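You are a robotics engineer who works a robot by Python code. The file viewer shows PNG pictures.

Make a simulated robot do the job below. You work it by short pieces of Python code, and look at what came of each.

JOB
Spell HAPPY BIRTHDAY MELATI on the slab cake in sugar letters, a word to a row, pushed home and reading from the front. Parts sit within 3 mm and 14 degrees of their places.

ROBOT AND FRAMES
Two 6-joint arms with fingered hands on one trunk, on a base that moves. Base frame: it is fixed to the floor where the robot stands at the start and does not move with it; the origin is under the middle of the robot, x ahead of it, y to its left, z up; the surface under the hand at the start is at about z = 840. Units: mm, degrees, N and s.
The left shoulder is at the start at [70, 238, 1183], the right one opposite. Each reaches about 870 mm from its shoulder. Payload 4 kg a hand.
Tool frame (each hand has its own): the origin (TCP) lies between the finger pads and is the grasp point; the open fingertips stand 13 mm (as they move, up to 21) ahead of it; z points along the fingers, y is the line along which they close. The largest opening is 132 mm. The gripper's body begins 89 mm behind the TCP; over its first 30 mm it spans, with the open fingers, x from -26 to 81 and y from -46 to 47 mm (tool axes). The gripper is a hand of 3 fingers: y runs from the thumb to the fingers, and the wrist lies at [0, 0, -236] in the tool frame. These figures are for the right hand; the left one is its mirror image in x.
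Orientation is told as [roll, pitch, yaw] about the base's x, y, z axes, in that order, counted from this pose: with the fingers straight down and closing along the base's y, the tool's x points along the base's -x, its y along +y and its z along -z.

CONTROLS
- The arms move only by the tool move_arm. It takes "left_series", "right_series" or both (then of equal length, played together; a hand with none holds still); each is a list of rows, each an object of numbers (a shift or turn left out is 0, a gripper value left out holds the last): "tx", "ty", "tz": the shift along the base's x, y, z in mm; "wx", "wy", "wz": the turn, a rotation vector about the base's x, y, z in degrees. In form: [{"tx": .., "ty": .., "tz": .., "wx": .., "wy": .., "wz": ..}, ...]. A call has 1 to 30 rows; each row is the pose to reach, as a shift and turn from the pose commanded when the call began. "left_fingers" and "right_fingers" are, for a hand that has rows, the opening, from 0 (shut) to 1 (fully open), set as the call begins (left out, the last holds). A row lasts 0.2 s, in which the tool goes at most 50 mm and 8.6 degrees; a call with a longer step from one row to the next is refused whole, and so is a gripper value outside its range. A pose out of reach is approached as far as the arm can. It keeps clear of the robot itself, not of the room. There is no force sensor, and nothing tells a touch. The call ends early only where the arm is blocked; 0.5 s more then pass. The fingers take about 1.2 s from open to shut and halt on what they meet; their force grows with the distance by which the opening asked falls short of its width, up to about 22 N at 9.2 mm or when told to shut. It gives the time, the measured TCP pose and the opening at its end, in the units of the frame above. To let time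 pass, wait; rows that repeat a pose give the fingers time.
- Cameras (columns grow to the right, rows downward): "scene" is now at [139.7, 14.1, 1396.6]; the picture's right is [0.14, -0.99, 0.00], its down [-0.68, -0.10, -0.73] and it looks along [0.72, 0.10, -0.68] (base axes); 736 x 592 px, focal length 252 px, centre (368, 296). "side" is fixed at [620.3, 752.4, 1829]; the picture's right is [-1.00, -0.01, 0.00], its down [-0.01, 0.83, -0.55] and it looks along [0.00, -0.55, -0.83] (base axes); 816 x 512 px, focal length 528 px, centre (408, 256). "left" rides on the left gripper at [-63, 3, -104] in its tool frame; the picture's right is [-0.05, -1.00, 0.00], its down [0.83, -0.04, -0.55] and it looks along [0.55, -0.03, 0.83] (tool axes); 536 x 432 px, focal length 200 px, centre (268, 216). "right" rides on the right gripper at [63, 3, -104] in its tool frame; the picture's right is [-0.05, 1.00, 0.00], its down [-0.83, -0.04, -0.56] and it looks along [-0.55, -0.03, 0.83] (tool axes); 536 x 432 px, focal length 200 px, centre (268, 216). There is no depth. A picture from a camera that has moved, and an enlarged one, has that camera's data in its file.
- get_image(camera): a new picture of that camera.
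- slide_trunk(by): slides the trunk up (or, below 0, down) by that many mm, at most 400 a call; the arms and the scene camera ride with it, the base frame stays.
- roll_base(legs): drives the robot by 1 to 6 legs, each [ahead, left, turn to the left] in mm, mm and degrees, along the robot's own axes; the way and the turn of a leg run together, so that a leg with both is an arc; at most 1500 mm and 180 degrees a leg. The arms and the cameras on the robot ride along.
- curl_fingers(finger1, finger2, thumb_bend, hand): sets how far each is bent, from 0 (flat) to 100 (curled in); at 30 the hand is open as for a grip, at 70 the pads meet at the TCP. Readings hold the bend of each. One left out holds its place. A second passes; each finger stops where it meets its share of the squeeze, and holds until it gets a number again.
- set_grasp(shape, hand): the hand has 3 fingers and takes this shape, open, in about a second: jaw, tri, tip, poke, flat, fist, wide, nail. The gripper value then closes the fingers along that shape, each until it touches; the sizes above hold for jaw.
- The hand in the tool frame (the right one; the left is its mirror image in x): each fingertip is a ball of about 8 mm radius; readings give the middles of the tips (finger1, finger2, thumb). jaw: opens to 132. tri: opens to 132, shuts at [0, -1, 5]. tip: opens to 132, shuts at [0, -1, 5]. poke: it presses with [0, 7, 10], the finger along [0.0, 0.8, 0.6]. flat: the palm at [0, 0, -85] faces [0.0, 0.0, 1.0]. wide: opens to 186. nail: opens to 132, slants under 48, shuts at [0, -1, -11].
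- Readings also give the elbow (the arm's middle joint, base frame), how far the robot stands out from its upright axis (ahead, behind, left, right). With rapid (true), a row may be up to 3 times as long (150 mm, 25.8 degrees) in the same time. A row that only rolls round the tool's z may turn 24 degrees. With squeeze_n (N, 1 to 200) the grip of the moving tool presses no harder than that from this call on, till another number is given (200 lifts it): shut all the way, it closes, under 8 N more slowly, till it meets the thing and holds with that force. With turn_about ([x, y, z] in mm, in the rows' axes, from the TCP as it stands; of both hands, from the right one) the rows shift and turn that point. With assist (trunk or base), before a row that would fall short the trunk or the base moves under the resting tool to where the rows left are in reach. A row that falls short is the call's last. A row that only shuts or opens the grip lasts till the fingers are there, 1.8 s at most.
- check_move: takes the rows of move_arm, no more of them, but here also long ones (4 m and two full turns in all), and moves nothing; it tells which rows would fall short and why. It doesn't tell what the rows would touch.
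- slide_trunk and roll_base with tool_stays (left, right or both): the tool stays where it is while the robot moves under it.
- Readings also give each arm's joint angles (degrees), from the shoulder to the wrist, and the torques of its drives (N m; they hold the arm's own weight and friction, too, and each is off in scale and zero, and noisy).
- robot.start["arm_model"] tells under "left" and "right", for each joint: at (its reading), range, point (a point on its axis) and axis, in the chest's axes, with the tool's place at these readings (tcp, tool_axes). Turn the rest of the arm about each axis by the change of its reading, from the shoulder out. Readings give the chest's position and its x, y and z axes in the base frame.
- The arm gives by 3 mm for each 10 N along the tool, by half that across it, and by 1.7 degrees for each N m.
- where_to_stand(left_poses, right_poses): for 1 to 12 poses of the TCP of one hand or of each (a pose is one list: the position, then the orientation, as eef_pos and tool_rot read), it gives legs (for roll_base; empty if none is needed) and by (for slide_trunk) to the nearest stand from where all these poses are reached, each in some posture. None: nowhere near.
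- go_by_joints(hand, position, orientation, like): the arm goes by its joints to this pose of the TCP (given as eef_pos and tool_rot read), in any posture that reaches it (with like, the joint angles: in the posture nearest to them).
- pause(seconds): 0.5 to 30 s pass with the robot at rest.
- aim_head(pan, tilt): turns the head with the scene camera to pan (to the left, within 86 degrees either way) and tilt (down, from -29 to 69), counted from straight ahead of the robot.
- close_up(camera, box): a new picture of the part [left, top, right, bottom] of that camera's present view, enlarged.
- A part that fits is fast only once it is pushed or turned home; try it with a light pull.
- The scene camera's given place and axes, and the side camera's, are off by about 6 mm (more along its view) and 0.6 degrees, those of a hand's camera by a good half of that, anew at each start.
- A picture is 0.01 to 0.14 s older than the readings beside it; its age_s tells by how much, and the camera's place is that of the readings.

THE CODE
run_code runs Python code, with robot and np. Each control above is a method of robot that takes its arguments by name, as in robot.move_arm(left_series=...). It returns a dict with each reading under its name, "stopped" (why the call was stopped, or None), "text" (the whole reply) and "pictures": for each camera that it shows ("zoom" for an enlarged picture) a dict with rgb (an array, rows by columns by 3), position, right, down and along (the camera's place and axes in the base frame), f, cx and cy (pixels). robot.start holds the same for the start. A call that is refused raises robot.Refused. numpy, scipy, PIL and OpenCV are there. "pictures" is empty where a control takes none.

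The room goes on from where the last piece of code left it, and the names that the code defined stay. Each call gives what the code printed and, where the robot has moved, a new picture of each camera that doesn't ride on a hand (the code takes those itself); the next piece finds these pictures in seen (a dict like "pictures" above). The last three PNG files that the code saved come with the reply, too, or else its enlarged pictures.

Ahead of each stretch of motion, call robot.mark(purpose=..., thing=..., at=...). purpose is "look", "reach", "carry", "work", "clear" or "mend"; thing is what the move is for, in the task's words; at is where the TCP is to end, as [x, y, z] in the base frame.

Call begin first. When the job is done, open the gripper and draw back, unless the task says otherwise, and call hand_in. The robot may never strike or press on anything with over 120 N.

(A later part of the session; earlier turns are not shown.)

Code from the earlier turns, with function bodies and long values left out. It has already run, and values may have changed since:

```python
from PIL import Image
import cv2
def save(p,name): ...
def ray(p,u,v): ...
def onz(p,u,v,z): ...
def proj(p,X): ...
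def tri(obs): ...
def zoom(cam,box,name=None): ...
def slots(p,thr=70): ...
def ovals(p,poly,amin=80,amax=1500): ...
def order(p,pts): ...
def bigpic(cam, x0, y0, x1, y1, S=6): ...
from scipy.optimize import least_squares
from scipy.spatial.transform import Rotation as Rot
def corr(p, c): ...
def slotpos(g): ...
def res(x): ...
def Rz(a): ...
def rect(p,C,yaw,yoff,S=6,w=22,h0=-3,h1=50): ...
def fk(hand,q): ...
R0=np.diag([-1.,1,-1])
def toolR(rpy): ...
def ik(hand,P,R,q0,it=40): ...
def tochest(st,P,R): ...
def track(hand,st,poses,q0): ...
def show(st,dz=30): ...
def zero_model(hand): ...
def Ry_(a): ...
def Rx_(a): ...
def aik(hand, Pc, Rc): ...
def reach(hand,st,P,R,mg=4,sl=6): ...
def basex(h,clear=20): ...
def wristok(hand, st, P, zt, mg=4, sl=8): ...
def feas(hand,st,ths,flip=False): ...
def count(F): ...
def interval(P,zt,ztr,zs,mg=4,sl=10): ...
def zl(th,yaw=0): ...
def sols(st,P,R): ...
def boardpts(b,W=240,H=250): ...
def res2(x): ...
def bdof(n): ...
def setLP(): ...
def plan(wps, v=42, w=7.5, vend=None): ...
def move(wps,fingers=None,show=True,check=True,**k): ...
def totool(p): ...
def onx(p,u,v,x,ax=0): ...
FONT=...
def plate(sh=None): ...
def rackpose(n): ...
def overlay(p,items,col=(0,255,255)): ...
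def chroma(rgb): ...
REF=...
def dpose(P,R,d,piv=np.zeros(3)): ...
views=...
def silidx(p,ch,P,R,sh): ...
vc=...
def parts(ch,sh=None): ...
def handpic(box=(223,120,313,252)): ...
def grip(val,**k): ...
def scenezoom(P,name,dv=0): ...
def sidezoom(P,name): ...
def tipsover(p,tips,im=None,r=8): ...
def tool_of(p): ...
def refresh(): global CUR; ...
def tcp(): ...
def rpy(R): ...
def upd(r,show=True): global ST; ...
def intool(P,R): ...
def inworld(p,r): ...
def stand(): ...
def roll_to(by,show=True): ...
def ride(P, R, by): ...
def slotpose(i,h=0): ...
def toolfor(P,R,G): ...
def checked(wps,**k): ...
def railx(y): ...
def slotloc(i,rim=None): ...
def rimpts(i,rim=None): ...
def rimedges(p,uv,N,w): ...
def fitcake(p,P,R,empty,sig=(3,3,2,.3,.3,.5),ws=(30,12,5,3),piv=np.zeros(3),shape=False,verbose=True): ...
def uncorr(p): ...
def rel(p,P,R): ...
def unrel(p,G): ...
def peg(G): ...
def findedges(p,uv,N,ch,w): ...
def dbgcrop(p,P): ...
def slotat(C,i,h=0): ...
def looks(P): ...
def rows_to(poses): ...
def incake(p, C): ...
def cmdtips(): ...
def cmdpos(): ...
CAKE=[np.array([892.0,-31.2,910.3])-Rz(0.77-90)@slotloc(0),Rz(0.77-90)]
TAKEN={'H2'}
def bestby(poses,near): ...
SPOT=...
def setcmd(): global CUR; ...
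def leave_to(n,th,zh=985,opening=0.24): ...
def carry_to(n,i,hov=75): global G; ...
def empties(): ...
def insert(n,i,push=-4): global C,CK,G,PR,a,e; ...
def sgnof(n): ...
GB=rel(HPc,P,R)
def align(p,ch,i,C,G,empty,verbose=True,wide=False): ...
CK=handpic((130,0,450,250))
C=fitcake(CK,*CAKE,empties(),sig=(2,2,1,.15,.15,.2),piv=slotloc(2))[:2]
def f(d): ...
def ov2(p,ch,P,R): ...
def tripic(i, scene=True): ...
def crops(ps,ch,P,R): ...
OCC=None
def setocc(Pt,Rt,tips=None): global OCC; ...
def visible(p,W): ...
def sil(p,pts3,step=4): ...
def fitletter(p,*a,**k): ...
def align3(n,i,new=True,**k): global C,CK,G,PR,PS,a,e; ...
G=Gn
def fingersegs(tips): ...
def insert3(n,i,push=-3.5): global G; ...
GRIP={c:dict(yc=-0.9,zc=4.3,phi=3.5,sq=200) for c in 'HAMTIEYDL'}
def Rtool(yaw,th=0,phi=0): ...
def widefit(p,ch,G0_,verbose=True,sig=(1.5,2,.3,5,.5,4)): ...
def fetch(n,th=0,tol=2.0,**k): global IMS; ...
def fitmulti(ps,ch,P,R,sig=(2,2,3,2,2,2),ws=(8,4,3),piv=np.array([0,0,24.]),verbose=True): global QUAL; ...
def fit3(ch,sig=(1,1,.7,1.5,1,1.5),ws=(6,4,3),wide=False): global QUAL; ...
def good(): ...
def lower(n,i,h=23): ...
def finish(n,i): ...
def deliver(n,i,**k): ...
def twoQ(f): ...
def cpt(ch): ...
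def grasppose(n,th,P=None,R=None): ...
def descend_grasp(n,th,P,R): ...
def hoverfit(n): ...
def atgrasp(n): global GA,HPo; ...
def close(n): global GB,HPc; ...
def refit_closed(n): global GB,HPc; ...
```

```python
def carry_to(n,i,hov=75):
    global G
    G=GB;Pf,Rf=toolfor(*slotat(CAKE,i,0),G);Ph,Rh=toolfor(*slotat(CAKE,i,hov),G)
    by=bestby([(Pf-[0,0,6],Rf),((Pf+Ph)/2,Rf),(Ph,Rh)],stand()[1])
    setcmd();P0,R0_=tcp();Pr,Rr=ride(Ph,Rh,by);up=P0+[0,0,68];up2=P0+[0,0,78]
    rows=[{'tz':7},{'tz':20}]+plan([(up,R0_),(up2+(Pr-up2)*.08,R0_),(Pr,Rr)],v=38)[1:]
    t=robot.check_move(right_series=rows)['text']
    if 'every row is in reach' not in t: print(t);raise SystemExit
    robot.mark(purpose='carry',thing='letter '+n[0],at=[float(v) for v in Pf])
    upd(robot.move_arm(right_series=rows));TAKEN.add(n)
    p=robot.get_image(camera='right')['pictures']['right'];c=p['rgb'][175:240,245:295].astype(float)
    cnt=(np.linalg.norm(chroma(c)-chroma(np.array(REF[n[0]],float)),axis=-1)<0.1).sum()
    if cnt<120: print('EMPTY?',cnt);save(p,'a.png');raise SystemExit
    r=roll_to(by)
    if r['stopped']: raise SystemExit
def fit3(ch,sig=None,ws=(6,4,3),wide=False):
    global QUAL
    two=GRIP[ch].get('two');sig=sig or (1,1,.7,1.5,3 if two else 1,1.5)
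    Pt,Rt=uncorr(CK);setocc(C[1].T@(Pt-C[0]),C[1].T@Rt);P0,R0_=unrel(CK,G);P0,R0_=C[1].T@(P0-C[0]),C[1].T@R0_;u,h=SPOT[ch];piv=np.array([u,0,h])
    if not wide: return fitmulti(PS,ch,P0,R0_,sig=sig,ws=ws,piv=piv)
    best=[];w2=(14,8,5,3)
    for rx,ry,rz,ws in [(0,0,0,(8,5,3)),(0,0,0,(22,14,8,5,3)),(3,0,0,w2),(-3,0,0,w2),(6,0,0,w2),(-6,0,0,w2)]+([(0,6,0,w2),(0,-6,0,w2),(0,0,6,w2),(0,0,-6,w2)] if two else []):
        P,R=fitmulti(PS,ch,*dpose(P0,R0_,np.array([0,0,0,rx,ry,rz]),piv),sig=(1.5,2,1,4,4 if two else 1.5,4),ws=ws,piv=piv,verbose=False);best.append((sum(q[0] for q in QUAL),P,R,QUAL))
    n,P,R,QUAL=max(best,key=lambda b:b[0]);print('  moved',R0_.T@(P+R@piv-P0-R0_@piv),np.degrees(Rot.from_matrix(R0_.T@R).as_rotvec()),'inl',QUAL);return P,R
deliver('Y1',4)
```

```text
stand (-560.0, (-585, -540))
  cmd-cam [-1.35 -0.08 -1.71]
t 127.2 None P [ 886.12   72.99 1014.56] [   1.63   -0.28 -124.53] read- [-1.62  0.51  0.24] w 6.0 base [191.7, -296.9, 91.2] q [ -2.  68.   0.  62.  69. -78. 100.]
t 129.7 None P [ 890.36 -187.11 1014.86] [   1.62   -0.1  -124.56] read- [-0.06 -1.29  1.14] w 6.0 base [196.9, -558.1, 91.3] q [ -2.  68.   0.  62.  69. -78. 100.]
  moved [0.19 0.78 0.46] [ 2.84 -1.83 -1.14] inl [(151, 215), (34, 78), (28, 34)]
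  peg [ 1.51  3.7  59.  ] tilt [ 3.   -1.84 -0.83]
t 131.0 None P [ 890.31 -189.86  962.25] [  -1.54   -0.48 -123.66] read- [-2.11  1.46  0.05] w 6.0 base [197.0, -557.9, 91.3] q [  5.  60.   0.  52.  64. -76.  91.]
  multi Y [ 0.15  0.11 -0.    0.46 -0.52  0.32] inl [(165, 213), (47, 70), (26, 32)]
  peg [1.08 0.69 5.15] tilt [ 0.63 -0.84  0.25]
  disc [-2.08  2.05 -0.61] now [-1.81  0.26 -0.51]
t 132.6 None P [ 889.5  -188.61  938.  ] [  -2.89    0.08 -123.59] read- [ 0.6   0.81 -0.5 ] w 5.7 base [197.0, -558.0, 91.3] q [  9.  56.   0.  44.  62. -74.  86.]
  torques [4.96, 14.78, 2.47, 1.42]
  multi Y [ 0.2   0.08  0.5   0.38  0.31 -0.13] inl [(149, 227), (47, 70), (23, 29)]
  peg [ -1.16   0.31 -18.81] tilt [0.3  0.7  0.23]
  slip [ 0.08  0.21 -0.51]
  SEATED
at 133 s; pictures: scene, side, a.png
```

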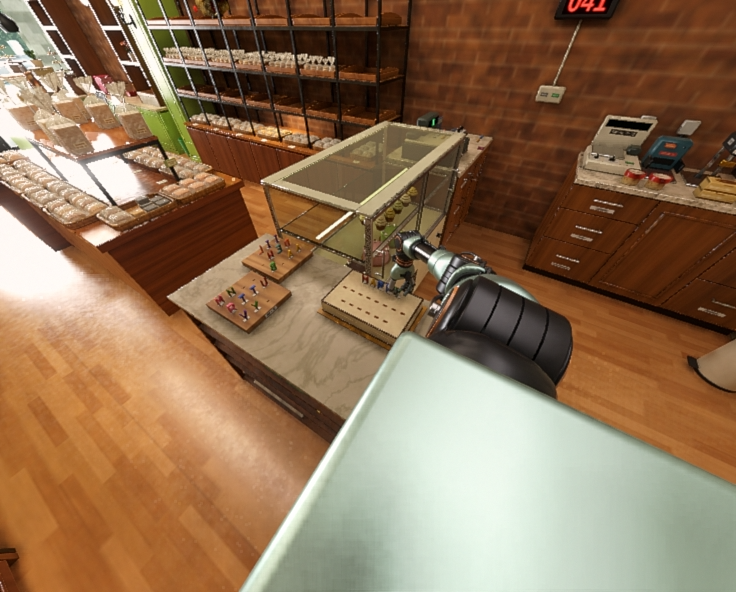

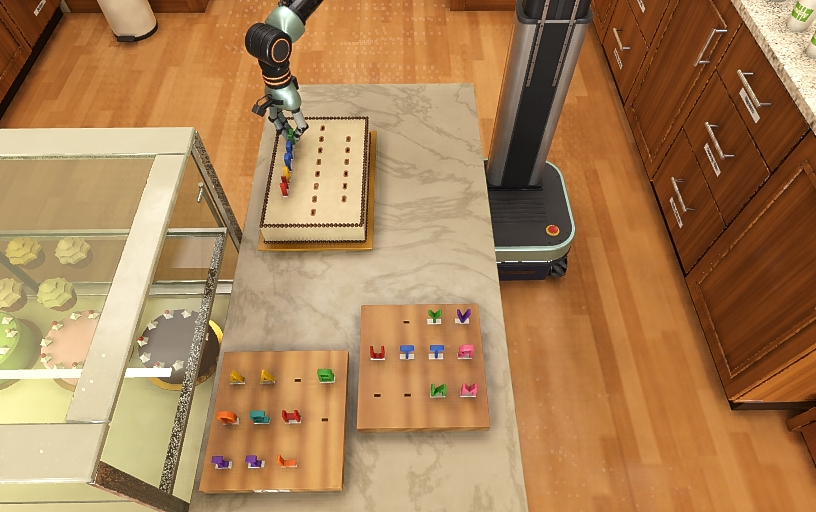

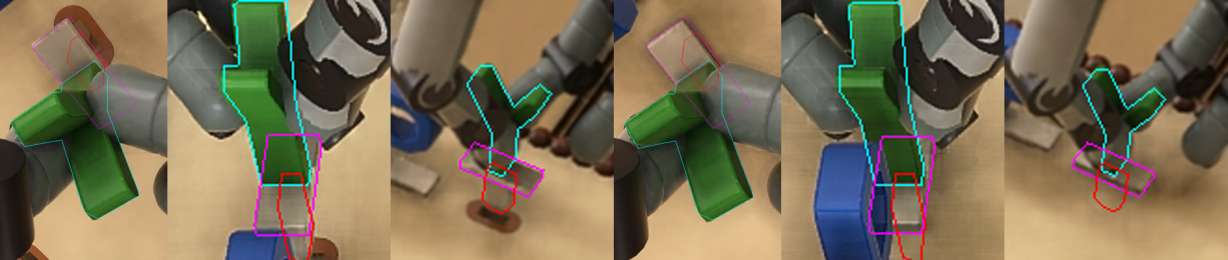

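```python
def twoQ(f):
    n=np.array([12. if f==1 else -12.,18.0,0.]);n/=np.linalg.norm(n);z=np.array([0,0,1.]);z=z-n*(z@n);z/=np.linalg.norm(z);x=np.cross(n,z)
    return R0@np.array([x,n,z])
def cpt(ch):
    g=GRIP[ch];return np.array([6. if g['two']==1 else -6.,0.2,3.6]) if g.get('two') else np.array([0,g['yc'],g['zc']])
def close(n):
    global GB,HPc
    g=GRIP[n[0]]
    if g.get('two'): upd(robot.curl_fingers(hand='right',thumb_bend=70,**{'finger%d'%g['two']:74}))
    else: upd(robot.move_arm(right_series=[{}],right_fingers=0,squeeze_n=g['sq']))
    HPc=handpic((205,100,333,240));P,R=widefit(HPc,n[0],GA,sig=(1.5,2,.3,5,2 if g.get('two') else .5,4));GB=rel(HPc,P,R)
    print('  tips on letter',[np.round(GB[1].T@(np.array(t)-GB[0]),1).tolist() for t in ST['right_fingertips']])
    return dbgcrop(HPc,P)
SPOT['B']=(0,14.5);GRIP['B'].update(yc=-2.0,phi=9,zc=2.6)
FF=np.array([0.8,0.2,0])
fetch('B',tol=2.3)
```

```text
stand (-100.0, (-120, -5))
  cmd-cam [-0.38  0.21 -3.47]
t 137.4 None P [773.09 -64.16 985.34] [ 9.1  -0.11  0.85] read- [ 0.31 -0.54 -0.64] w 32.1 base [197.0, -557.9, 91.3] q [ 12.  49.   0.  69.  50. -79. -15.]
t 140.8 None P [763.5  395.48 985.06] [ 8.88 -0.17  0.89] read- [ 0.8  -1.68 -1.36] w 32.1 base [186.5, -102.7, 91.6] q [ 12.  49.   0.  69.  50. -80. -15.]
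  fit B [ 0.45 -0.   -0.07  0.07  0.05 -0.06 -0.24] n 178 179 rms 0.36 plate 25 -0.1 near 18 0.4
  seen-map [-0.43 -0.04 -0.07]
  disc [ 0.25 -1.69 -0.17]
t 142.8 None P [766.17 396.13 887.91] [8.89 0.05 1.39] read- [ 0.63 -0.53 -1.11] w 32.1 base [186.4, -102.7, 91.6] q [ 20.  39.   0.  46.  42. -67. -28.]
  fit B [ 0.12  0.58 -0.12 -0.27  0.16 -0.34  0.56] n 206 309 rms 0.58 plate 40 0.3 near 2 -2.6
  spot off, letter axes [ 1.25  0.53 -0.62] cmd-cam [-0.57 -1.09 -1.16]
t 144.5 None P [766.1  395.65 887.82] [8.85 0.04 1.37] read- [ 0.7  -0.45 -1.02] w 5.6 base [186.4, -102.7, 91.6] q [ 20.  39.   0.  46.  42. -67. -28.]
  fit B [ 0.01 -0.02 -0.02 -0.04  0.17  0.06  1.16] n 215 291 rms 0.41 plate 40 -0.0 near 0 None
  moved [-0.67  1.01  0.03] [-3.68  0.34  0.77] inliers 241
  tips on letter [[11.7, -12.8, 14.1], [-13.0, -12.4, 13.5], [-0.3, 8.6, 13.4]]
at 145 s; pictures: scene, side, a.png
```

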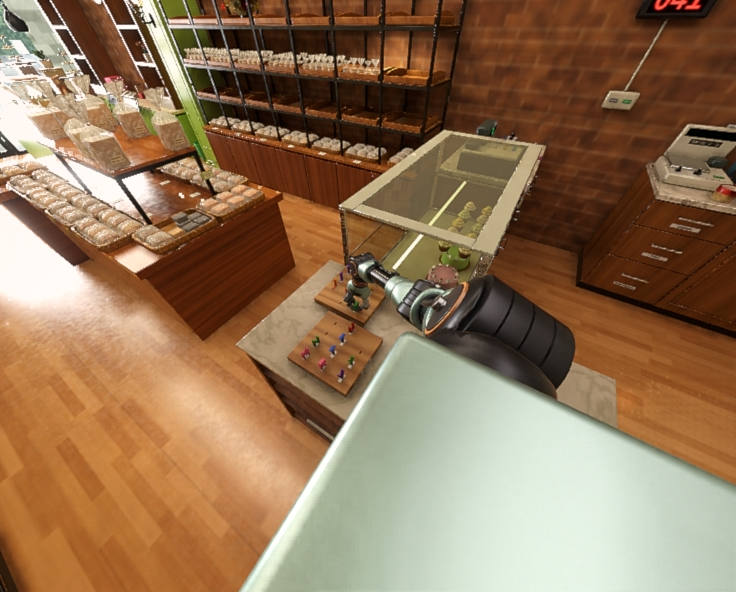

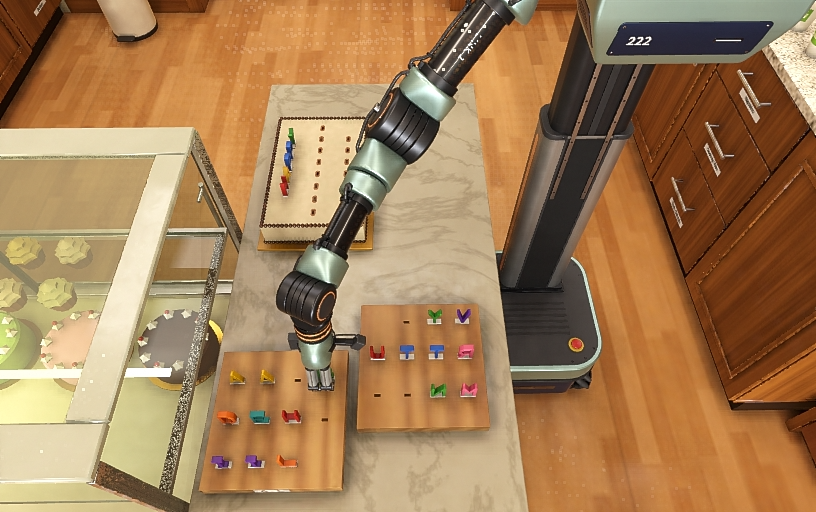

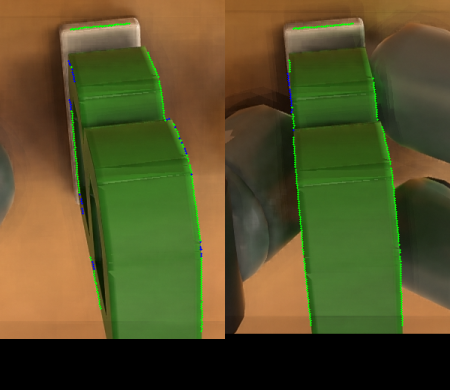

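```python
deliver('B',5)
```

```text
stand (-360.0, (-415, -340))
  cmd-cam [-0.2  -0.58 -1.08]
t 148.9 None P [ 817.62  281.42 1002.66] [ 5.45  0.48 90.16] read- [-1.82  0.78  0.64] w 4.2 base [186.4, -102.7, 91.6] q [  -5.   66.    0.   70.   74.  -80. -109.]
t 151.4 None P [ 821.52   19.56 1004.11] [ 5.19  0.4  90.04] read- [1.08 0.84 0.39] w 3.7 base [193.9, -361.3, 91.3] q [  -5.   67.    0.   70.   74.  -79. -108.]
  moved [ 0.3  -0.09  1.03] [ 3.63 -0.68 -0.81] inl [(198, 261), (77, 90), (18, 24)]
  peg [ 6.31  1.94 59.36] tilt [ 3.47 -0.5  -1.15]
t 152.8 None P [821.04  26.53 950.9 ] [ 8.63 -0.08 91.37] read- [ 0.26  1.77 -0.5 ] w 3.7 base [193.8, -361.1, 91.3] q [   6.   56.    0.   56.   66.  -81. -120.]
  multi B [-0.18  0.   -0.39  0.06 -0.76 -0.2 ] inl [(192, 257), (74, 82), (16, 26)]
  peg [-1.42 -0.94  4.89] tilt [ 0.16 -0.73 -0.07]
  disc [-0.16  2.05 -0.95] now [ 0.78  0.2  -0.89]
t 154.4 None P [822.08  25.52 926.64] [ 8.58 -0.58 91.41] read- [1.52 0.18 0.76] w 3.7 base [193.8, -361.1, 91.3] q [   8.   53.    0.   50.   63.  -79. -124.]
  torques [4.6, 12.43, 2.48, 0.99]
  multi B [ 0.02 -0.07  0.12 -0.16 -0.26 -0.16] inl [(173, 245), (73, 79), (14, 25)]
  peg [  0.89   0.46 -18.68] tilt [-0.03 -0.53 -0.22]
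  slip [ 0.09  0.13 -0.1 ]
  SEATED
at 154 s; pictures: scene, side, a.png
```

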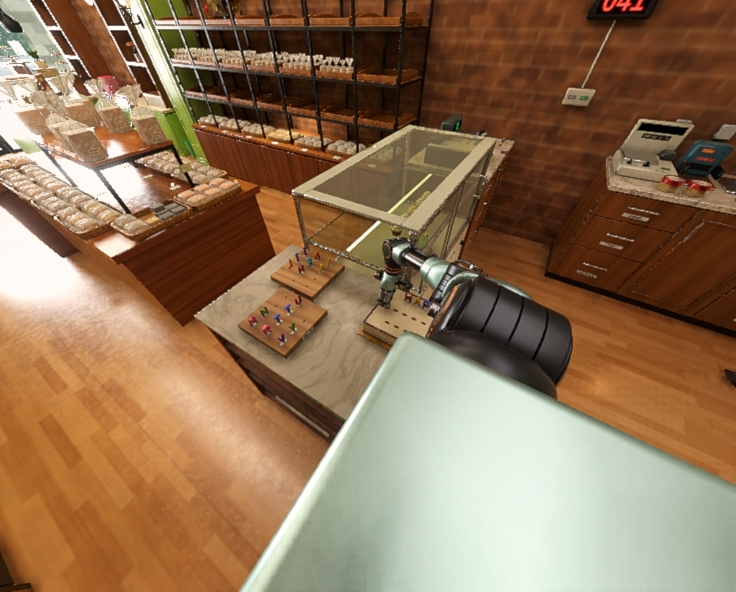

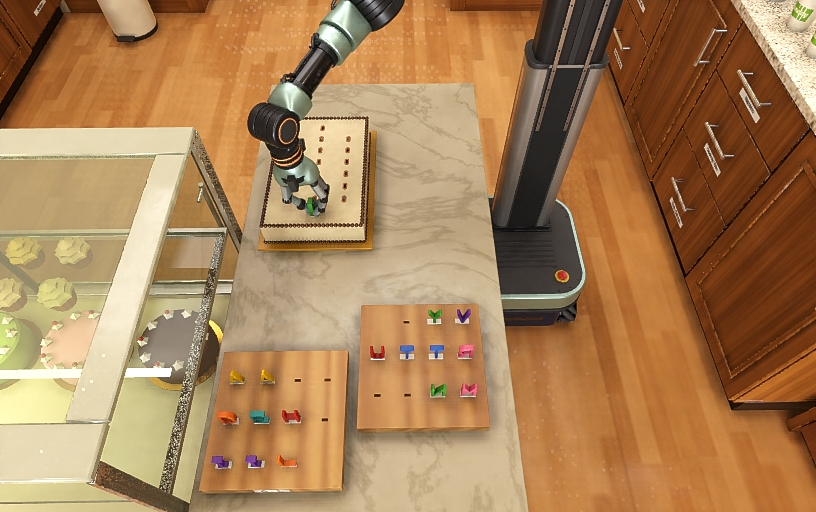

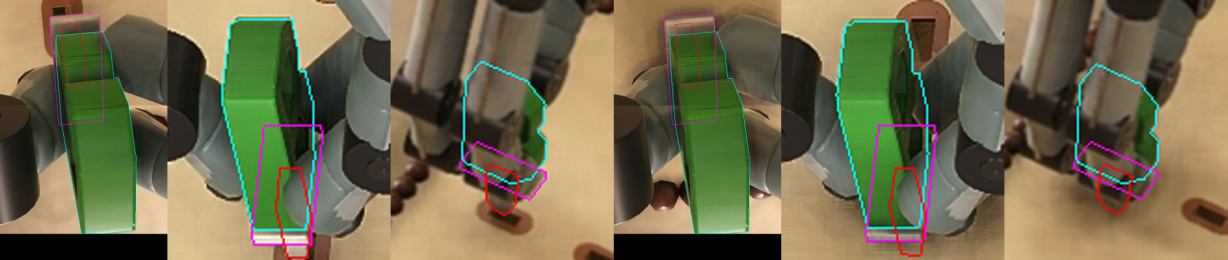

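```python
SPOT['I']=(0,39.3);GRIP['I'].update(two=2,sq=200);SPOT['T']=(0,39.3);GRIP['T'].update(two=1,sq=200)
FF=np.array([0.3,0.2,0])
fetch('I2',th=8,tol=1.7,zh=992)
```

```text
stand (135.0, (115, 190))
  cmd-cam [ 0.71  0.18 -3.36]
t 158.2 None P [877.37  46.32 993.02] [-3.95 -6.82 35.02] read- [-0.37 -0.32 -0.52] w 32.5 base [193.8, -361.1, 91.3] q [  4.  60.   0.  64.  54. -78. -54.]
t 161.1 None P [866.81 542.72 991.75] [-4.44 -6.85 35.19] read- [ 0.59 -0.12 -0.35] w 32.5 base [186.7, 136.5, 91.3] q [  3.  60.   0.  65.  54. -78. -54.]
  fit I [-0.01 -0.5   0.13 -0.   -0.13 -0.06  0.64] n 140 154 rms 0.89 plate 25 -0.0 near 22 -5.1
  seen-map [-0.05  0.5   0.13]
  disc [-0.29 -1.04  0.64]
t 162.4 None P [868.17 542.08 910.6 ] [-4.36 -6.58 35.01] read- [0.13 0.12 1.2 ] w 32.5 base [186.7, 136.1, 91.3] q [ 14.  49.   0.  46.  42. -70. -64.]
  fit I [-0.79 -0.99 -0.19 -0.3   0.25 -0.07  0.62] n 174 229 rms 0.76 plate 33 0.5 near 19 -0.0
  spot off, letter axes [-0.62 -1.4   0.06] cmd-cam [-0.13  0.16  0.8 ]
t 163.7 None P [867.75 541.84 910.64] [-4.4  -6.61 35.02] read- [0.15 0.16 1.06] w 20.3 base [186.7, 136.0, 91.3] q [ 14.  49.   0.  46.  42. -70. -64.]
  fit I [ 0.4   0.21 -0.04 -0.37  0.71 -0.05 -1.02] n 94 121 rms 0.64 plate 33 0.0 near 15 -0.6
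  moved [-0.03  2.3  -0.1 ] [-4.03  1.02 -1.57] inliers 96
  tips on letter [[27.4, -8.9, 33.7], [1.0, -10.1, 39.8], [-0.4, 11.3, 38.8]]
at 164 s; pictures: scene, side, a.png
```

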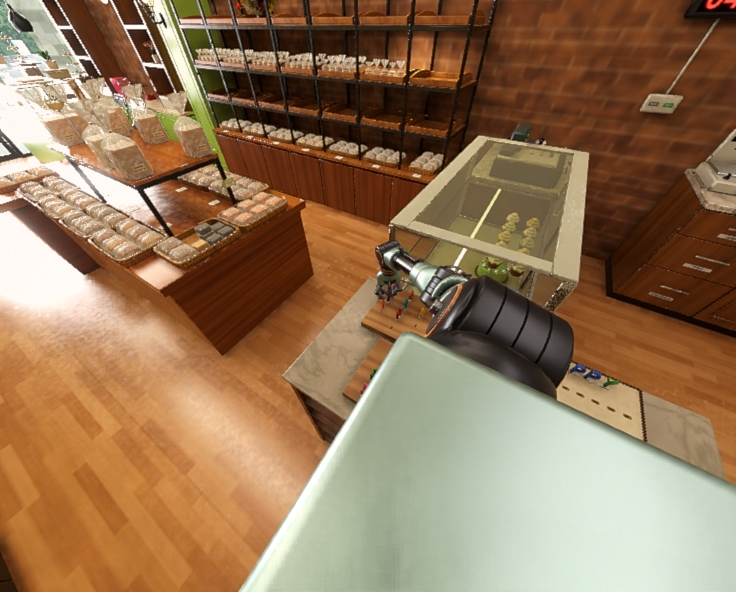

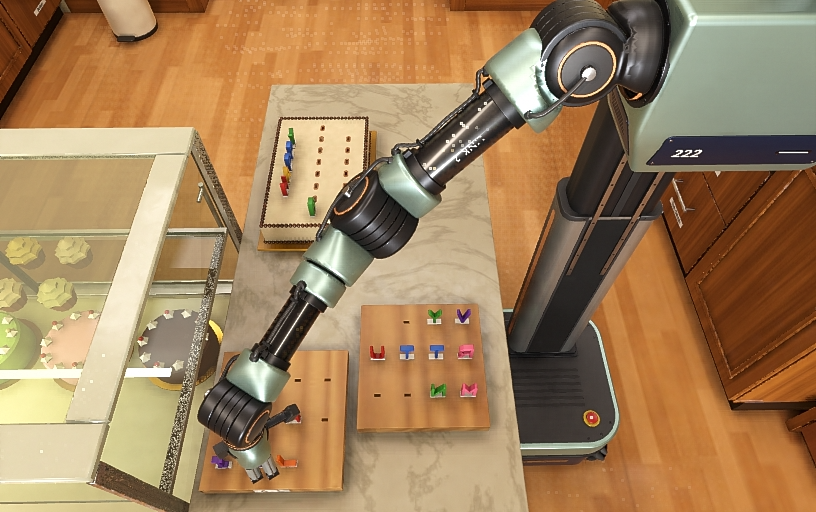

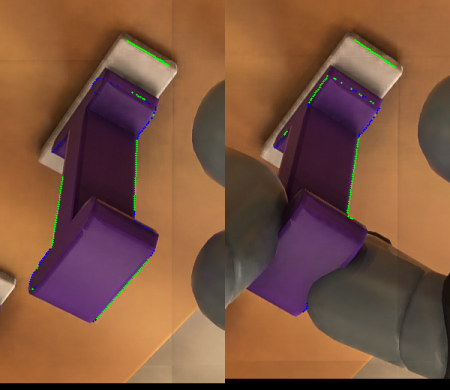

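```python
def tune(ch,extra=[]):
    global OCC
    V=sorted({v for ln in FONT[ch] for v in ln});base=[list(ln) for ln in FONT[ch]]
    def setf(z): FONT[ch]=[[(v[0]+z[2*V.index(v)],v[1]+z[2*V.index(v)+1]) for v in ln] for ln in base]
    vs=[(corr(p,vc[vi]),*rackpose(n),None) for vi,(p,ns) in enumerate(views) for n in ns if n[0]==ch]+extra
    z=np.zeros(2*len(V))
    for w in (8,5,3):
        setf(z);pt=parts(ch);dv=[]
        for k in range(len(z)):
            zz=z.copy();zz[k]+=.05;setf(zz);dv.append(parts(ch))
        ext=[np.hstack([a]+[(dd[i]-a)/.05 for dd in dv]) for i,a in enumerate(pt)];obs=[]
        for p,P,R,occ in vs:
            OCC=occ;X,N=sil(p,[(e_,P+a_@R.T) for e_,a_ in zip(ext,pt)],step=2);uv=proj(p,P+X[:,:3]@R.T);off,ok=findedges(p,uv,N,ch,w);obs.append((p,P,R,X[ok],N[ok],(uv+off[:,None]*N)[ok]))
        def f(y):
            dz=y[:len(z)]-z;r=np.concatenate([((proj(p,P+y[len(z)+3*j:len(z)+3*j+3]+(X[:,:3]+np.einsum('nkc,k->nc',X[:,3:].reshape(len(X),-1,3),dz))@R.T)-T)*N).sum(1) for j,(p,P,R,X,N,T) in enumerate(obs)])
            return np.r_[np.sign(r)*np.sqrt(np.log1p(r**2))/2,y[:len(z)]/[.02 if (v[c] in(0,2,4,6)) else .2 for v in V for c in(0,1)],y[len(z):]/.25]
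        so=least_squares(f,np.r_[z,np.zeros(3*len(obs))]);z=so.x[:len(z)]
    setf(z);print(ch,[[tuple(np.round(v,2).tolist()) for v in ln] for ln in FONT[ch]])
setocc(*uncorr(HPo),tips=[[12,24,4.5],[-12,24,4.5],[0,-24.5,4]]);tune('I',[(HPo,*unrel(HPo,GA),OCC.copy())])
for ch in 'DELRMT': tune(ch)
P,R=widefit(HPc,'I',GA,sig=(1.5,2,.3,5,2,4));GB=rel(HPc,P,R)
deliver('I2',6)
```

```text
I [[(2.01, 0.0), (1.99, 6.0)], [(0.88, 0.0), (3.33, -0.0)], [(0.81, 5.98), (3.23, 6.03)]]
D [[(-0.01, 0.0), (0.0, 5.99), (2.42, 6.0), (4.0, 4.55), (4.0, 1.52), (2.56, 0.0), (-0.01, 0.0)]]
E [[(4.01, 0.0), (-0.01, 0.0), (-0.01, 6.0), (4.01, 6.0)], [(0.0, 3.0), (3.0, 3.0)]]
L [[(-0.0, 5.99), (-0.02, 0.01), (4.03, -0.0)]]
R [[(-0.0, -0.0), (0.01, 6.0), (2.91, 6.0), (4.0, 5.17), (4.0, 3.81), (2.9, 2.8), (0.0, 2.78)], [(2.0, 2.75), (3.99, -0.0)]]
M [[(-0.01, -0.0), (0.0, 6.0), (2.0, 2.29), (4.0, 6.0), (4.0, -0.0)]]
T [[(2.0, -0.02), (2.01, 6.0)], [(-0.05, 6.02), (4.04, 6.01)]]
  fit I [-0.01  0.01 -0.02 -0.04  0.   -0.09 -1.05] n 113 130 rms 0.82 plate 33 -0.0 near 29 -3.5
  moved [-0.55  2.07 -0.06] [-3.62  0.16 -1.55] inliers 92
  stand (-460.0, (-540, -440))
  cmd-cam [0.38 0.79 0.98]
t 167.4 None P [ 818.76  574.37 1028.1 ] [ -7.3   -4.12 126.6 ] read- [-0.06  0.13 -0.1 ] w 19.0 base [186.7, 136.0, 91.3] q [  -2.   66.    0.   76.   65.  -74. -138.]
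t 170.6 None P [ 829.46  -15.7  1029.01] [ -7.4   -4.35 126.6 ] read- [-0.56  1.8  -0.71] w 19.0 base [192.3, -450.8, 91.2] q [  -2.   66.    0.   76.   65.  -74. -138.]
  moved [ 1.58 -1.51  0.95] [ 5.26 -1.18 -1.27] inl [(135, 184), (68, 90), (12, 28)]
  peg [-1.28  4.72 58.58] tilt [ 5.09 -0.8  -1.13]
t 172.0 None P [828.84 -16.19 974.9 ] [ -3.55  -7.84 127.39] read- [ 0.96 -0.11 -1.1 ] w 18.9 base [192.3, -450.8, 91.2] q [   4.   58.    0.   63.   64.  -72. -149.]
  multi I [ 0.24 -0.08  0.29  0.45  0.22 -0.12] inl [(137, 177), (69, 82), (17, 29)]
  peg [-0.4   0.58  4.91] tilt [ 0.49 -0.03  0.05]
  disc [-1.25  2.44 -0.89] now [-1.11  1.05  0.07]
t 173.7 None P [830.01 -16.91 949.76] [ -3.62  -8.33 127.42] read- [-0.01  0.51 -0.46] w 18.5 base [192.3, -450.8, 91.2] q [   6.   54.    0.   59.   62.  -71. -153.]
  torques [5.38, 13.38, 2.36, 0.72]
  multi I [ 0.04 -0.04  0.54  0.13 -0.16  0.02] inl [(151, 178), (53, 79), (15, 28)]
  peg [ -0.65   0.4  -18.86] tilt [0.39 0.25 0.08]
  slip [ 0.07  0.02 -0.56]
  SEATED
at 174 s; pictures: scene, side, a.png
```

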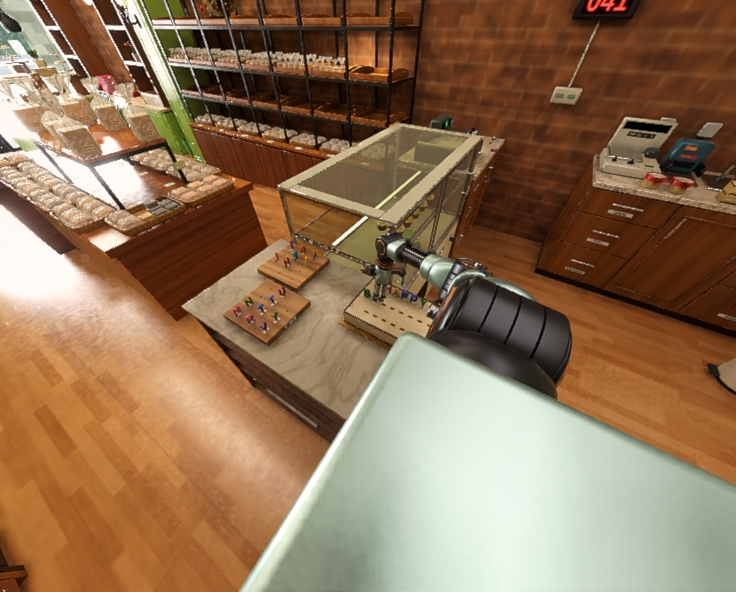

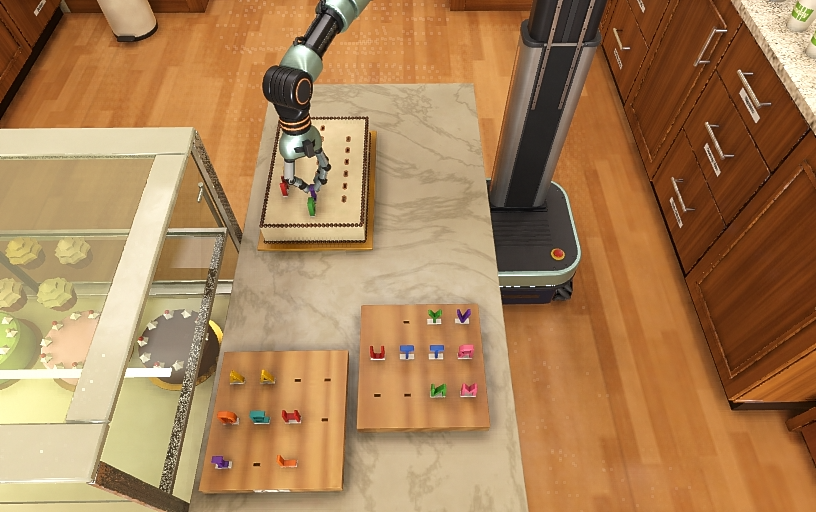

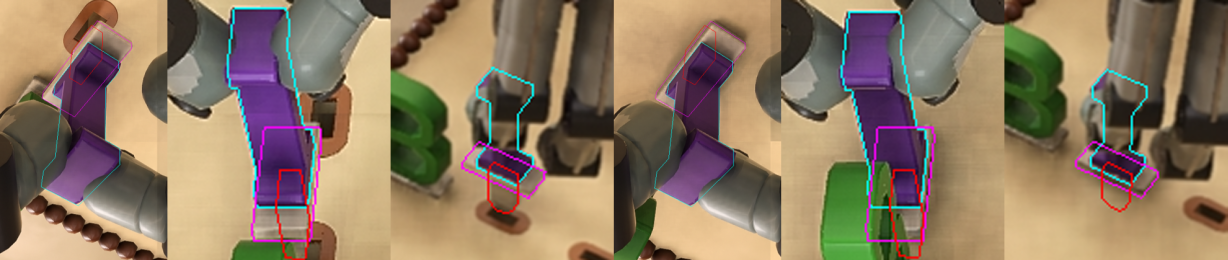

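```python
SPOT['R']=(-0.5,31.3);FF=np.array([0.9,0.2,0])
fetch('R',tol=2.5)
```

```text
stand (-290.0, (-310, 100))
  cmd-cam [-0.66  0.2  -2.06]
t 179.2 None P [503.39 184.7  984.69] [11.73  0.14  0.8 ] read- [ 1.01 -0.1  -0.69] w 32.5 base [192.3, -450.8, 91.2] q [ 32.  10.   0.  66.  10. -87.  -4.]
t 181.3 None P [503.3  348.87 983.94] [11.62  0.25  0.78] read- [ 0.3  -0.57 -0.34] w 32.5 base [194.5, -290.6, 91.6] q [ 32.  10.   0.  66.  10. -87.  -4.]
  fit R [-0.2  -0.05 -0.01  0.01 -0.05 -0.05  0.32] n 173 175 rms 0.43 plate 25 -0.4 near 18 1.5
  seen-map [-0.18 -0.05 -0.01]
  disc [-0.18 -2.64  1.13]
t 182.5 None P [502.33 346.51 903.58] [11.57  0.01  1.36] read- [ 0.27 -0.21 -1.28] w 32.5 base [194.5, -290.6, 91.6] q [ 34.   9.   0.  48.   9. -71.  -6.]
  fit R [ 1.15 -0.36 -0.1   0.18 -0.31 -0.07  1.95] n 190 260 rms 0.55 plate 36 0.8 near 21 -0.9
  spot off, letter axes [ 0.43  0.04 -0.18] cmd-cam [ 0.72 -0.43 -0.29]
t 184.2 None P [502.25 346.   904.06] [11.52  0.01  1.34] read- [ 0.15 -0.2  -1.36] w 5.9 base [194.5, -290.6, 91.6] q [ 34.   9.   0.  48.   9. -71.  -6.]
  fit R [-0.04  0.   -0.01  0.   -0.13  0.01  1.75] n 113 158 rms 0.39 plate 36 0.3 near 14 -0.9
  moved [ 0.08 -0.43  0.05] [ 2.11 -0.44 -2.43] inliers 142
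  tips on letter [[-13.6, 11.4, 32.2], [10.4, 12.2, 30.8], [-0.9, -5.7, 30.7]]
at 184 s; pictures: scene, side, a.png
```

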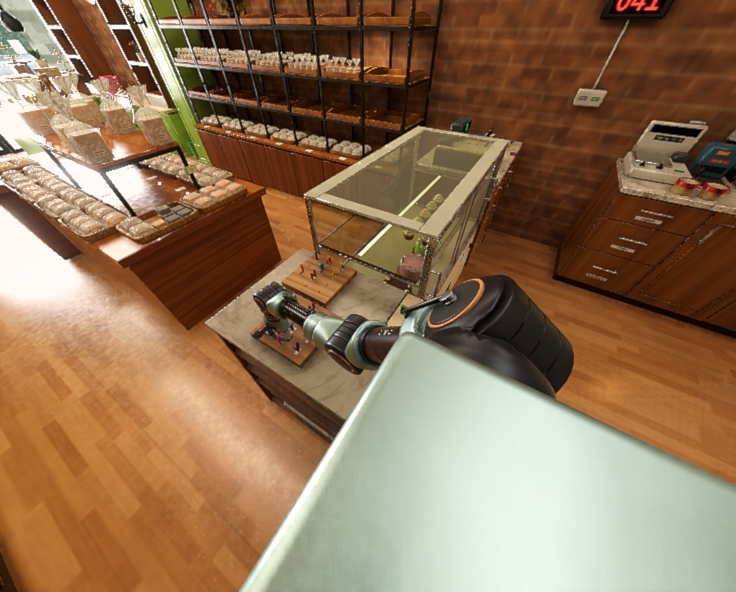

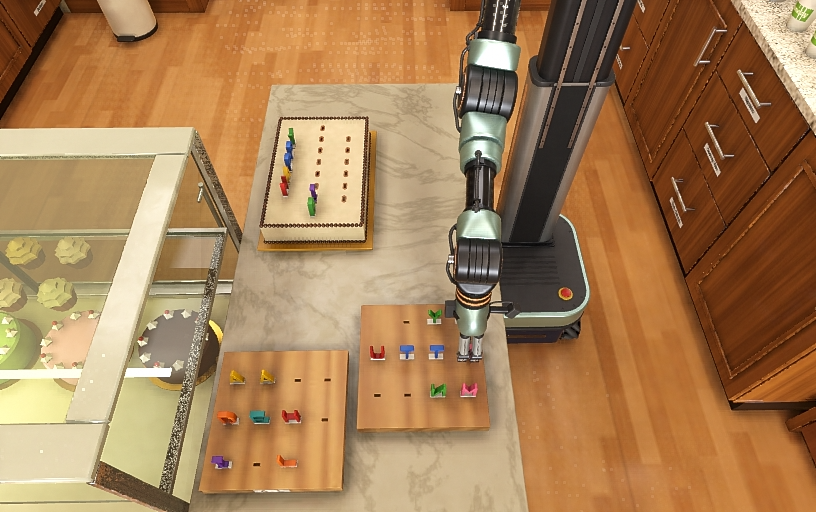

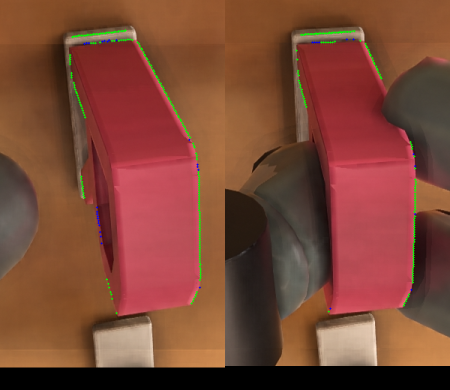

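```python
REF['R']=REF['M']=(200,70,90)
deliver('R',7)
```

```text
stand (-460.0, (-560, -440))
  cmd-cam [ 0.83  0.65 -0.97]
t 188.9 None P [ 826.94  117.12 1019.53] [  9.4    0.7  -86.52] read- [-0.54  1.48 -0.03] w 5.0 base [194.5, -290.6, 91.6] q [ -6.  66.   0.  81.  58. -78.  82.]
t 191.0 None P [ 829.53  -51.61 1019.56] [  9.45   0.79 -86.52] read- [-1.93  0.61 -0.06] w 5.0 base [196.5, -458.3, 91.5] q [ -6.  66.   0.  81.  58. -78.  82.]
  moved [-0.36 -0.13  0.53] [-1.78  0.94  1.38] inl [(151, 187), (66, 85), (39, 60)]
  peg [-0.16 -0.29 58.53] tilt [-1.64  0.81  1.3 ]
t 192.2 None P [827.09 -50.64 967.14] [ 11.07   0.1  -87.83] read- [-0.59 -0.66 -0.64] w 4.9 base [196.5, -458.2, 91.5] q [ -2.  56.   0.  75.  46. -78.  79.]
  multi R [-0.01 -0.17 -0.15 -0.04  0.05  0.05] inl [(155, 189), (68, 82), (40, 55)]
  peg [-0.4   0.04  4.92] tilt [-0.02  0.26  0.09]
  disc [-2.8   1.71 -1.16] now [-2.41  0.   -0.76]
t 193.8 None P [826.5  -50.3  942.43] [ 11.35  -0.18 -87.76] read- [0.2  0.6  0.77] w 4.8 base [196.5, -458.2, 91.5] q [  1.  52.   0.  71.  42. -76.  76.]
  torques [4.74, 12.46, 2.3, 0.55]
  multi R [-0.01  0.11  0.2   0.34  0.03  0.27] inl [(153, 189), (55, 78), (44, 52)]
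  peg [ -0.49   0.15 -18.99] tilt [0.54 0.02 0.36]
  slip [ 0.02  0.33 -0.14]
  SEATED
at 194 s; pictures: scene, side, a.png
```

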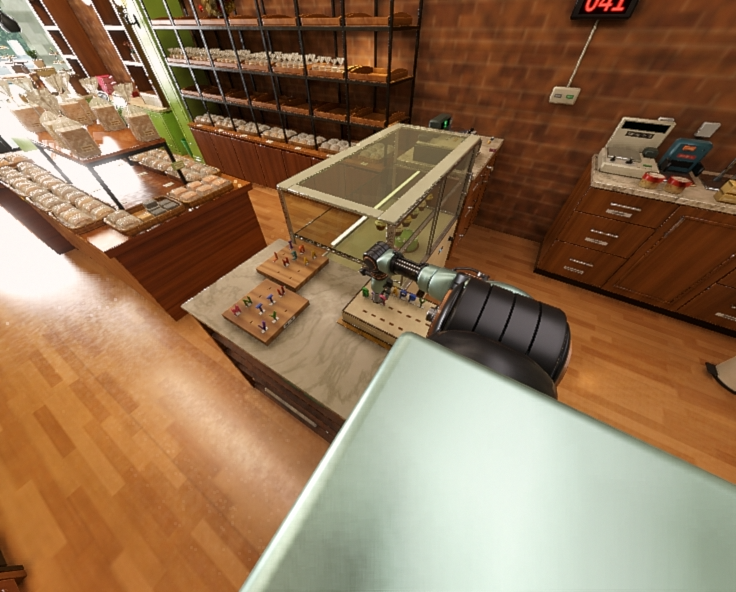

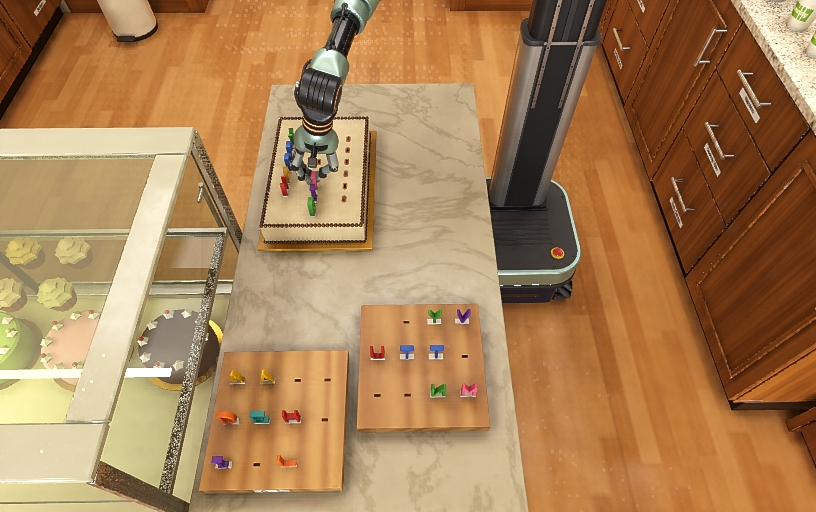

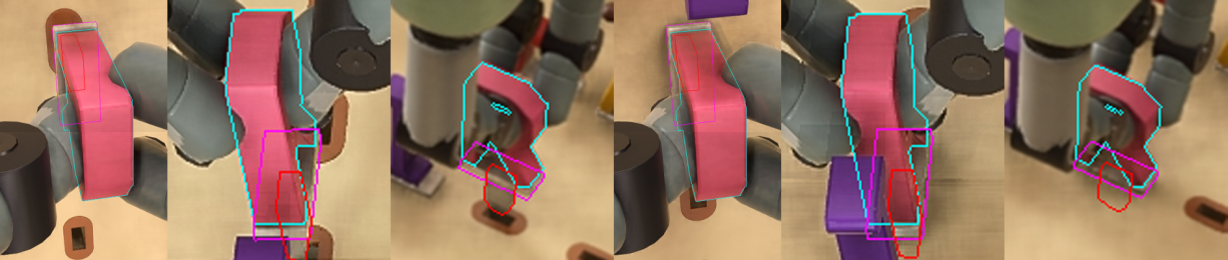

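```python
def gripok(n):
    t=[GB[1].T@(np.array(t)-GB[0]) for t in ST['right_fingertips']];g=GRIP[n[0]];u,h=SPOT[n[0]]
    f=t[g['two']-1] if g.get('two') else (t[0]+t[1])/2;m=(f+t[2])/2
    return abs(m[0]-u)<2.2 and abs(m[2]-h)<2.5 and abs(f[1]-t[2][1])<24
def whole(n,i,**k):
    if fetch(n,**k) and gripok(n): return deliver(n,i)
    print('STOPPED before lifting')
FF=np.array([0.6,0.2,0])
whole('T1',8,tol=1.9,zh=992)
```

```text
stand (-220.0, (-240, 10))
  cmd-cam [ 0.11  0.07 -2.63]
t 197.5 None P [624.07 102.82 994.06] [ -0.39  -0.49 -32.68] read- [ 0.13 -1.12 -1.86] w 31.5 base [196.5, -458.2, 91.5] q [ 30.  25.   0.  66.  22. -98.  24.]
t 200.1 None P [622.14 342.69 992.84] [ -0.34  -0.38 -33.03] read- [-1.44  0.91 -0.44] w 31.5 base [194.6, -218.2, 91.1] q [ 30.  25.   0.  66.  22. -98.  24.]
  fit T [ 0.43 -1.18  0.09  0.07 -0.1  -0.07  0.89] n 146 155 rms 0.65 plate 25 0.1 near 21 -0.4
  seen-map [ 0.5  -1.14  0.09]
  disc [ 0.32 -1.37 -0.06]
t 201.7 None P [620.33 342.86 913.24] [ -0.24   0.07 -32.6 ] read- [-0.53 -0.26 -1.04] w 31.5 base [194.6, -218.4, 91.1] q [ 31.  22.   0.  51.  19. -84.  20.]
  fit T [ 0.77  0.37  0.13  0.19  0.07 -0.16  1.01] n 207 226 rms 0.48 plate 34 -0.1 near 33 -0.0
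  spot off, letter axes [ 0.11  0.96 -0.18] cmd-cam [-0.02 -0.13 -1.18]
t 203.0 None P [620.3  342.69 913.51] [ -0.21   0.   -32.54] read- [-0.3   0.91 -0.81] w 6.5 base [194.6, -218.4, 91.1] q [ 31.  22.   0.  51.  19. -84.  20.]
  fit T [-0.01 -0.02  0.01  0.1  -0.04  0.08  0.14] n 103 134 rms 0.57 plate 33 0.0 near 33 -0.0
  moved [-1.26 -3.64 -0.2 ] [ 4.46 -0.03  1.9 ] inliers 115
  tips on letter [[0.5, 12.1, 38.7], [30.2, 11.4, 36.2], [-0.0, -10.5, 37.9]]
  stand (-500.0, (-560, -480))
  cmd-cam [-0.29  0.52 -1.12]
t 207.6 None P [ 823.21  185.7  1028.42] [  -4.06   -2.77 -124.4 ] read- [-0.61  0.2  -1.22] w 6.2 base [194.6, -218.3, 91.1] q [  1.  66.   0.  69.  71. -84. 106.]
t 210.2 None P [ 827.95  -99.65 1030.74] [  -3.75   -2.82 -124.59] read- [-2.35  0.05 -2.44] w 6.2 base [194.9, -496.7, 91.0] q [  1.  65.   0.  69.  71. -84. 106.]
  moved [1.75 2.93 1.63] [-10.38  -1.38   0.59] inl [(110, 141), (78, 88), (35, 42)]
  peg [ 8.14 -5.39 59.9 ] tilt [-10.25  -1.65   0.7 ]
at 210 s; pictures: scene, side, a.png
```

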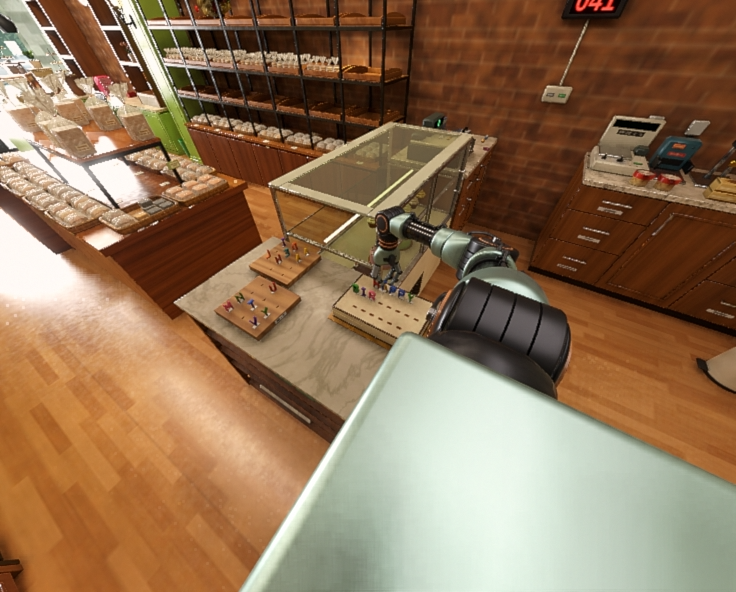

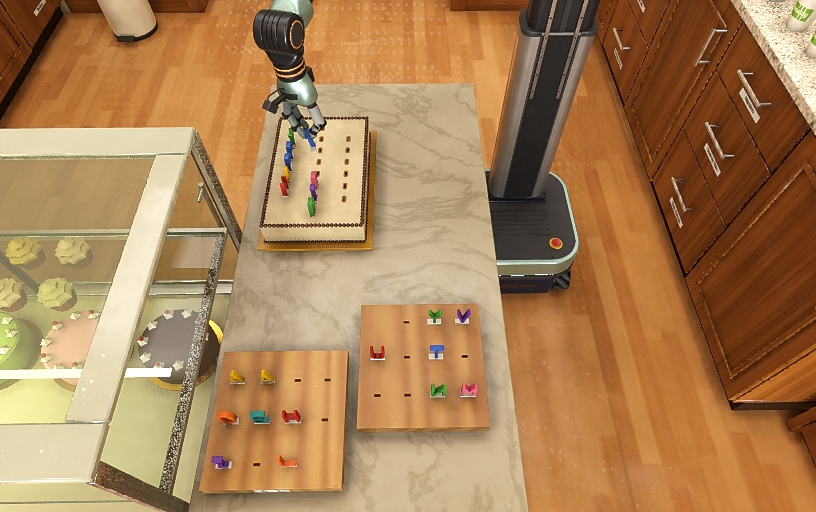

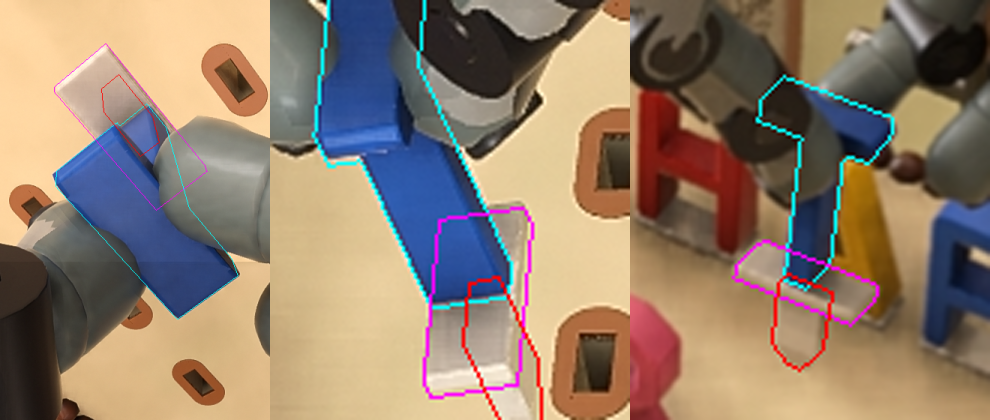

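```python
def rest(n,i):
    ims=[lower(n,i)];ok,im=finish(n,i)
    if im is not None: ims.append(im)
    im=np.hstack(ims);s=.62 if len(ims)>1 else 1
    Image.fromarray(cv2.resize(im,None,fx=s,fy=s,interpolation=cv2.INTER_AREA)).save('a.png');return ok
print([np.round(G[1].T@(np.array(t)-G[0]),1).tolist() for t in ST['right_fingertips']],ST['right_fingertips'])
rest('T1',8)
```

```text
[[0.1, 10.9, 38.5], [28.4, 8.9, 35.5], [-0.4, -10.1, 38.0]] [[11.9, 9.4, 4.0], [-12.4, 24.3, 6.0], [0.0, -7.9, 2.4]]
t 211.5 None P [820.34 -95.02 974.51] [   3.52    4.72 -125.13] read- [ 1.36  2.22 -0.51] w 6.2 base [195.0, -496.5, 91.0] q [ -2.  59.   0.  74.  55. -76. 114.]
  multi T [ 0.08  0.14  0.06  0.1  -0.08 -0.29] inl [(111, 138), (71, 82), (29, 35)]
  peg [0.01 0.78 4.94] tilt [ 0.15  0.02 -0.28]
  disc [-1.61  1.77 -0.8 ] now [-2.09  0.55 -0.1 ]
t 213.0 None P [820.6 -92.3 949.6] [   3.53    4.94 -125.11] read- [-1.  -0.7  0.2] w 6.1 base [195.0, -496.5, 91.0] q [  0.  54.   0.  70.  51. -75. 111.]
  torques [4.87, 12.53, 2.47, 1.16]
  multi T [ 0.33  0.34  0.75 -0.02 -0.16 -0.23] inl [(111, 150), (64, 83), (30, 38)]
  peg [  0.03  -0.01 -18.32] tilt [ 0.25  0.09 -0.46]
  slip [-0.11  0.57 -0.73]
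  SEATED
at 213 s; pictures: scene, side, a.png
```

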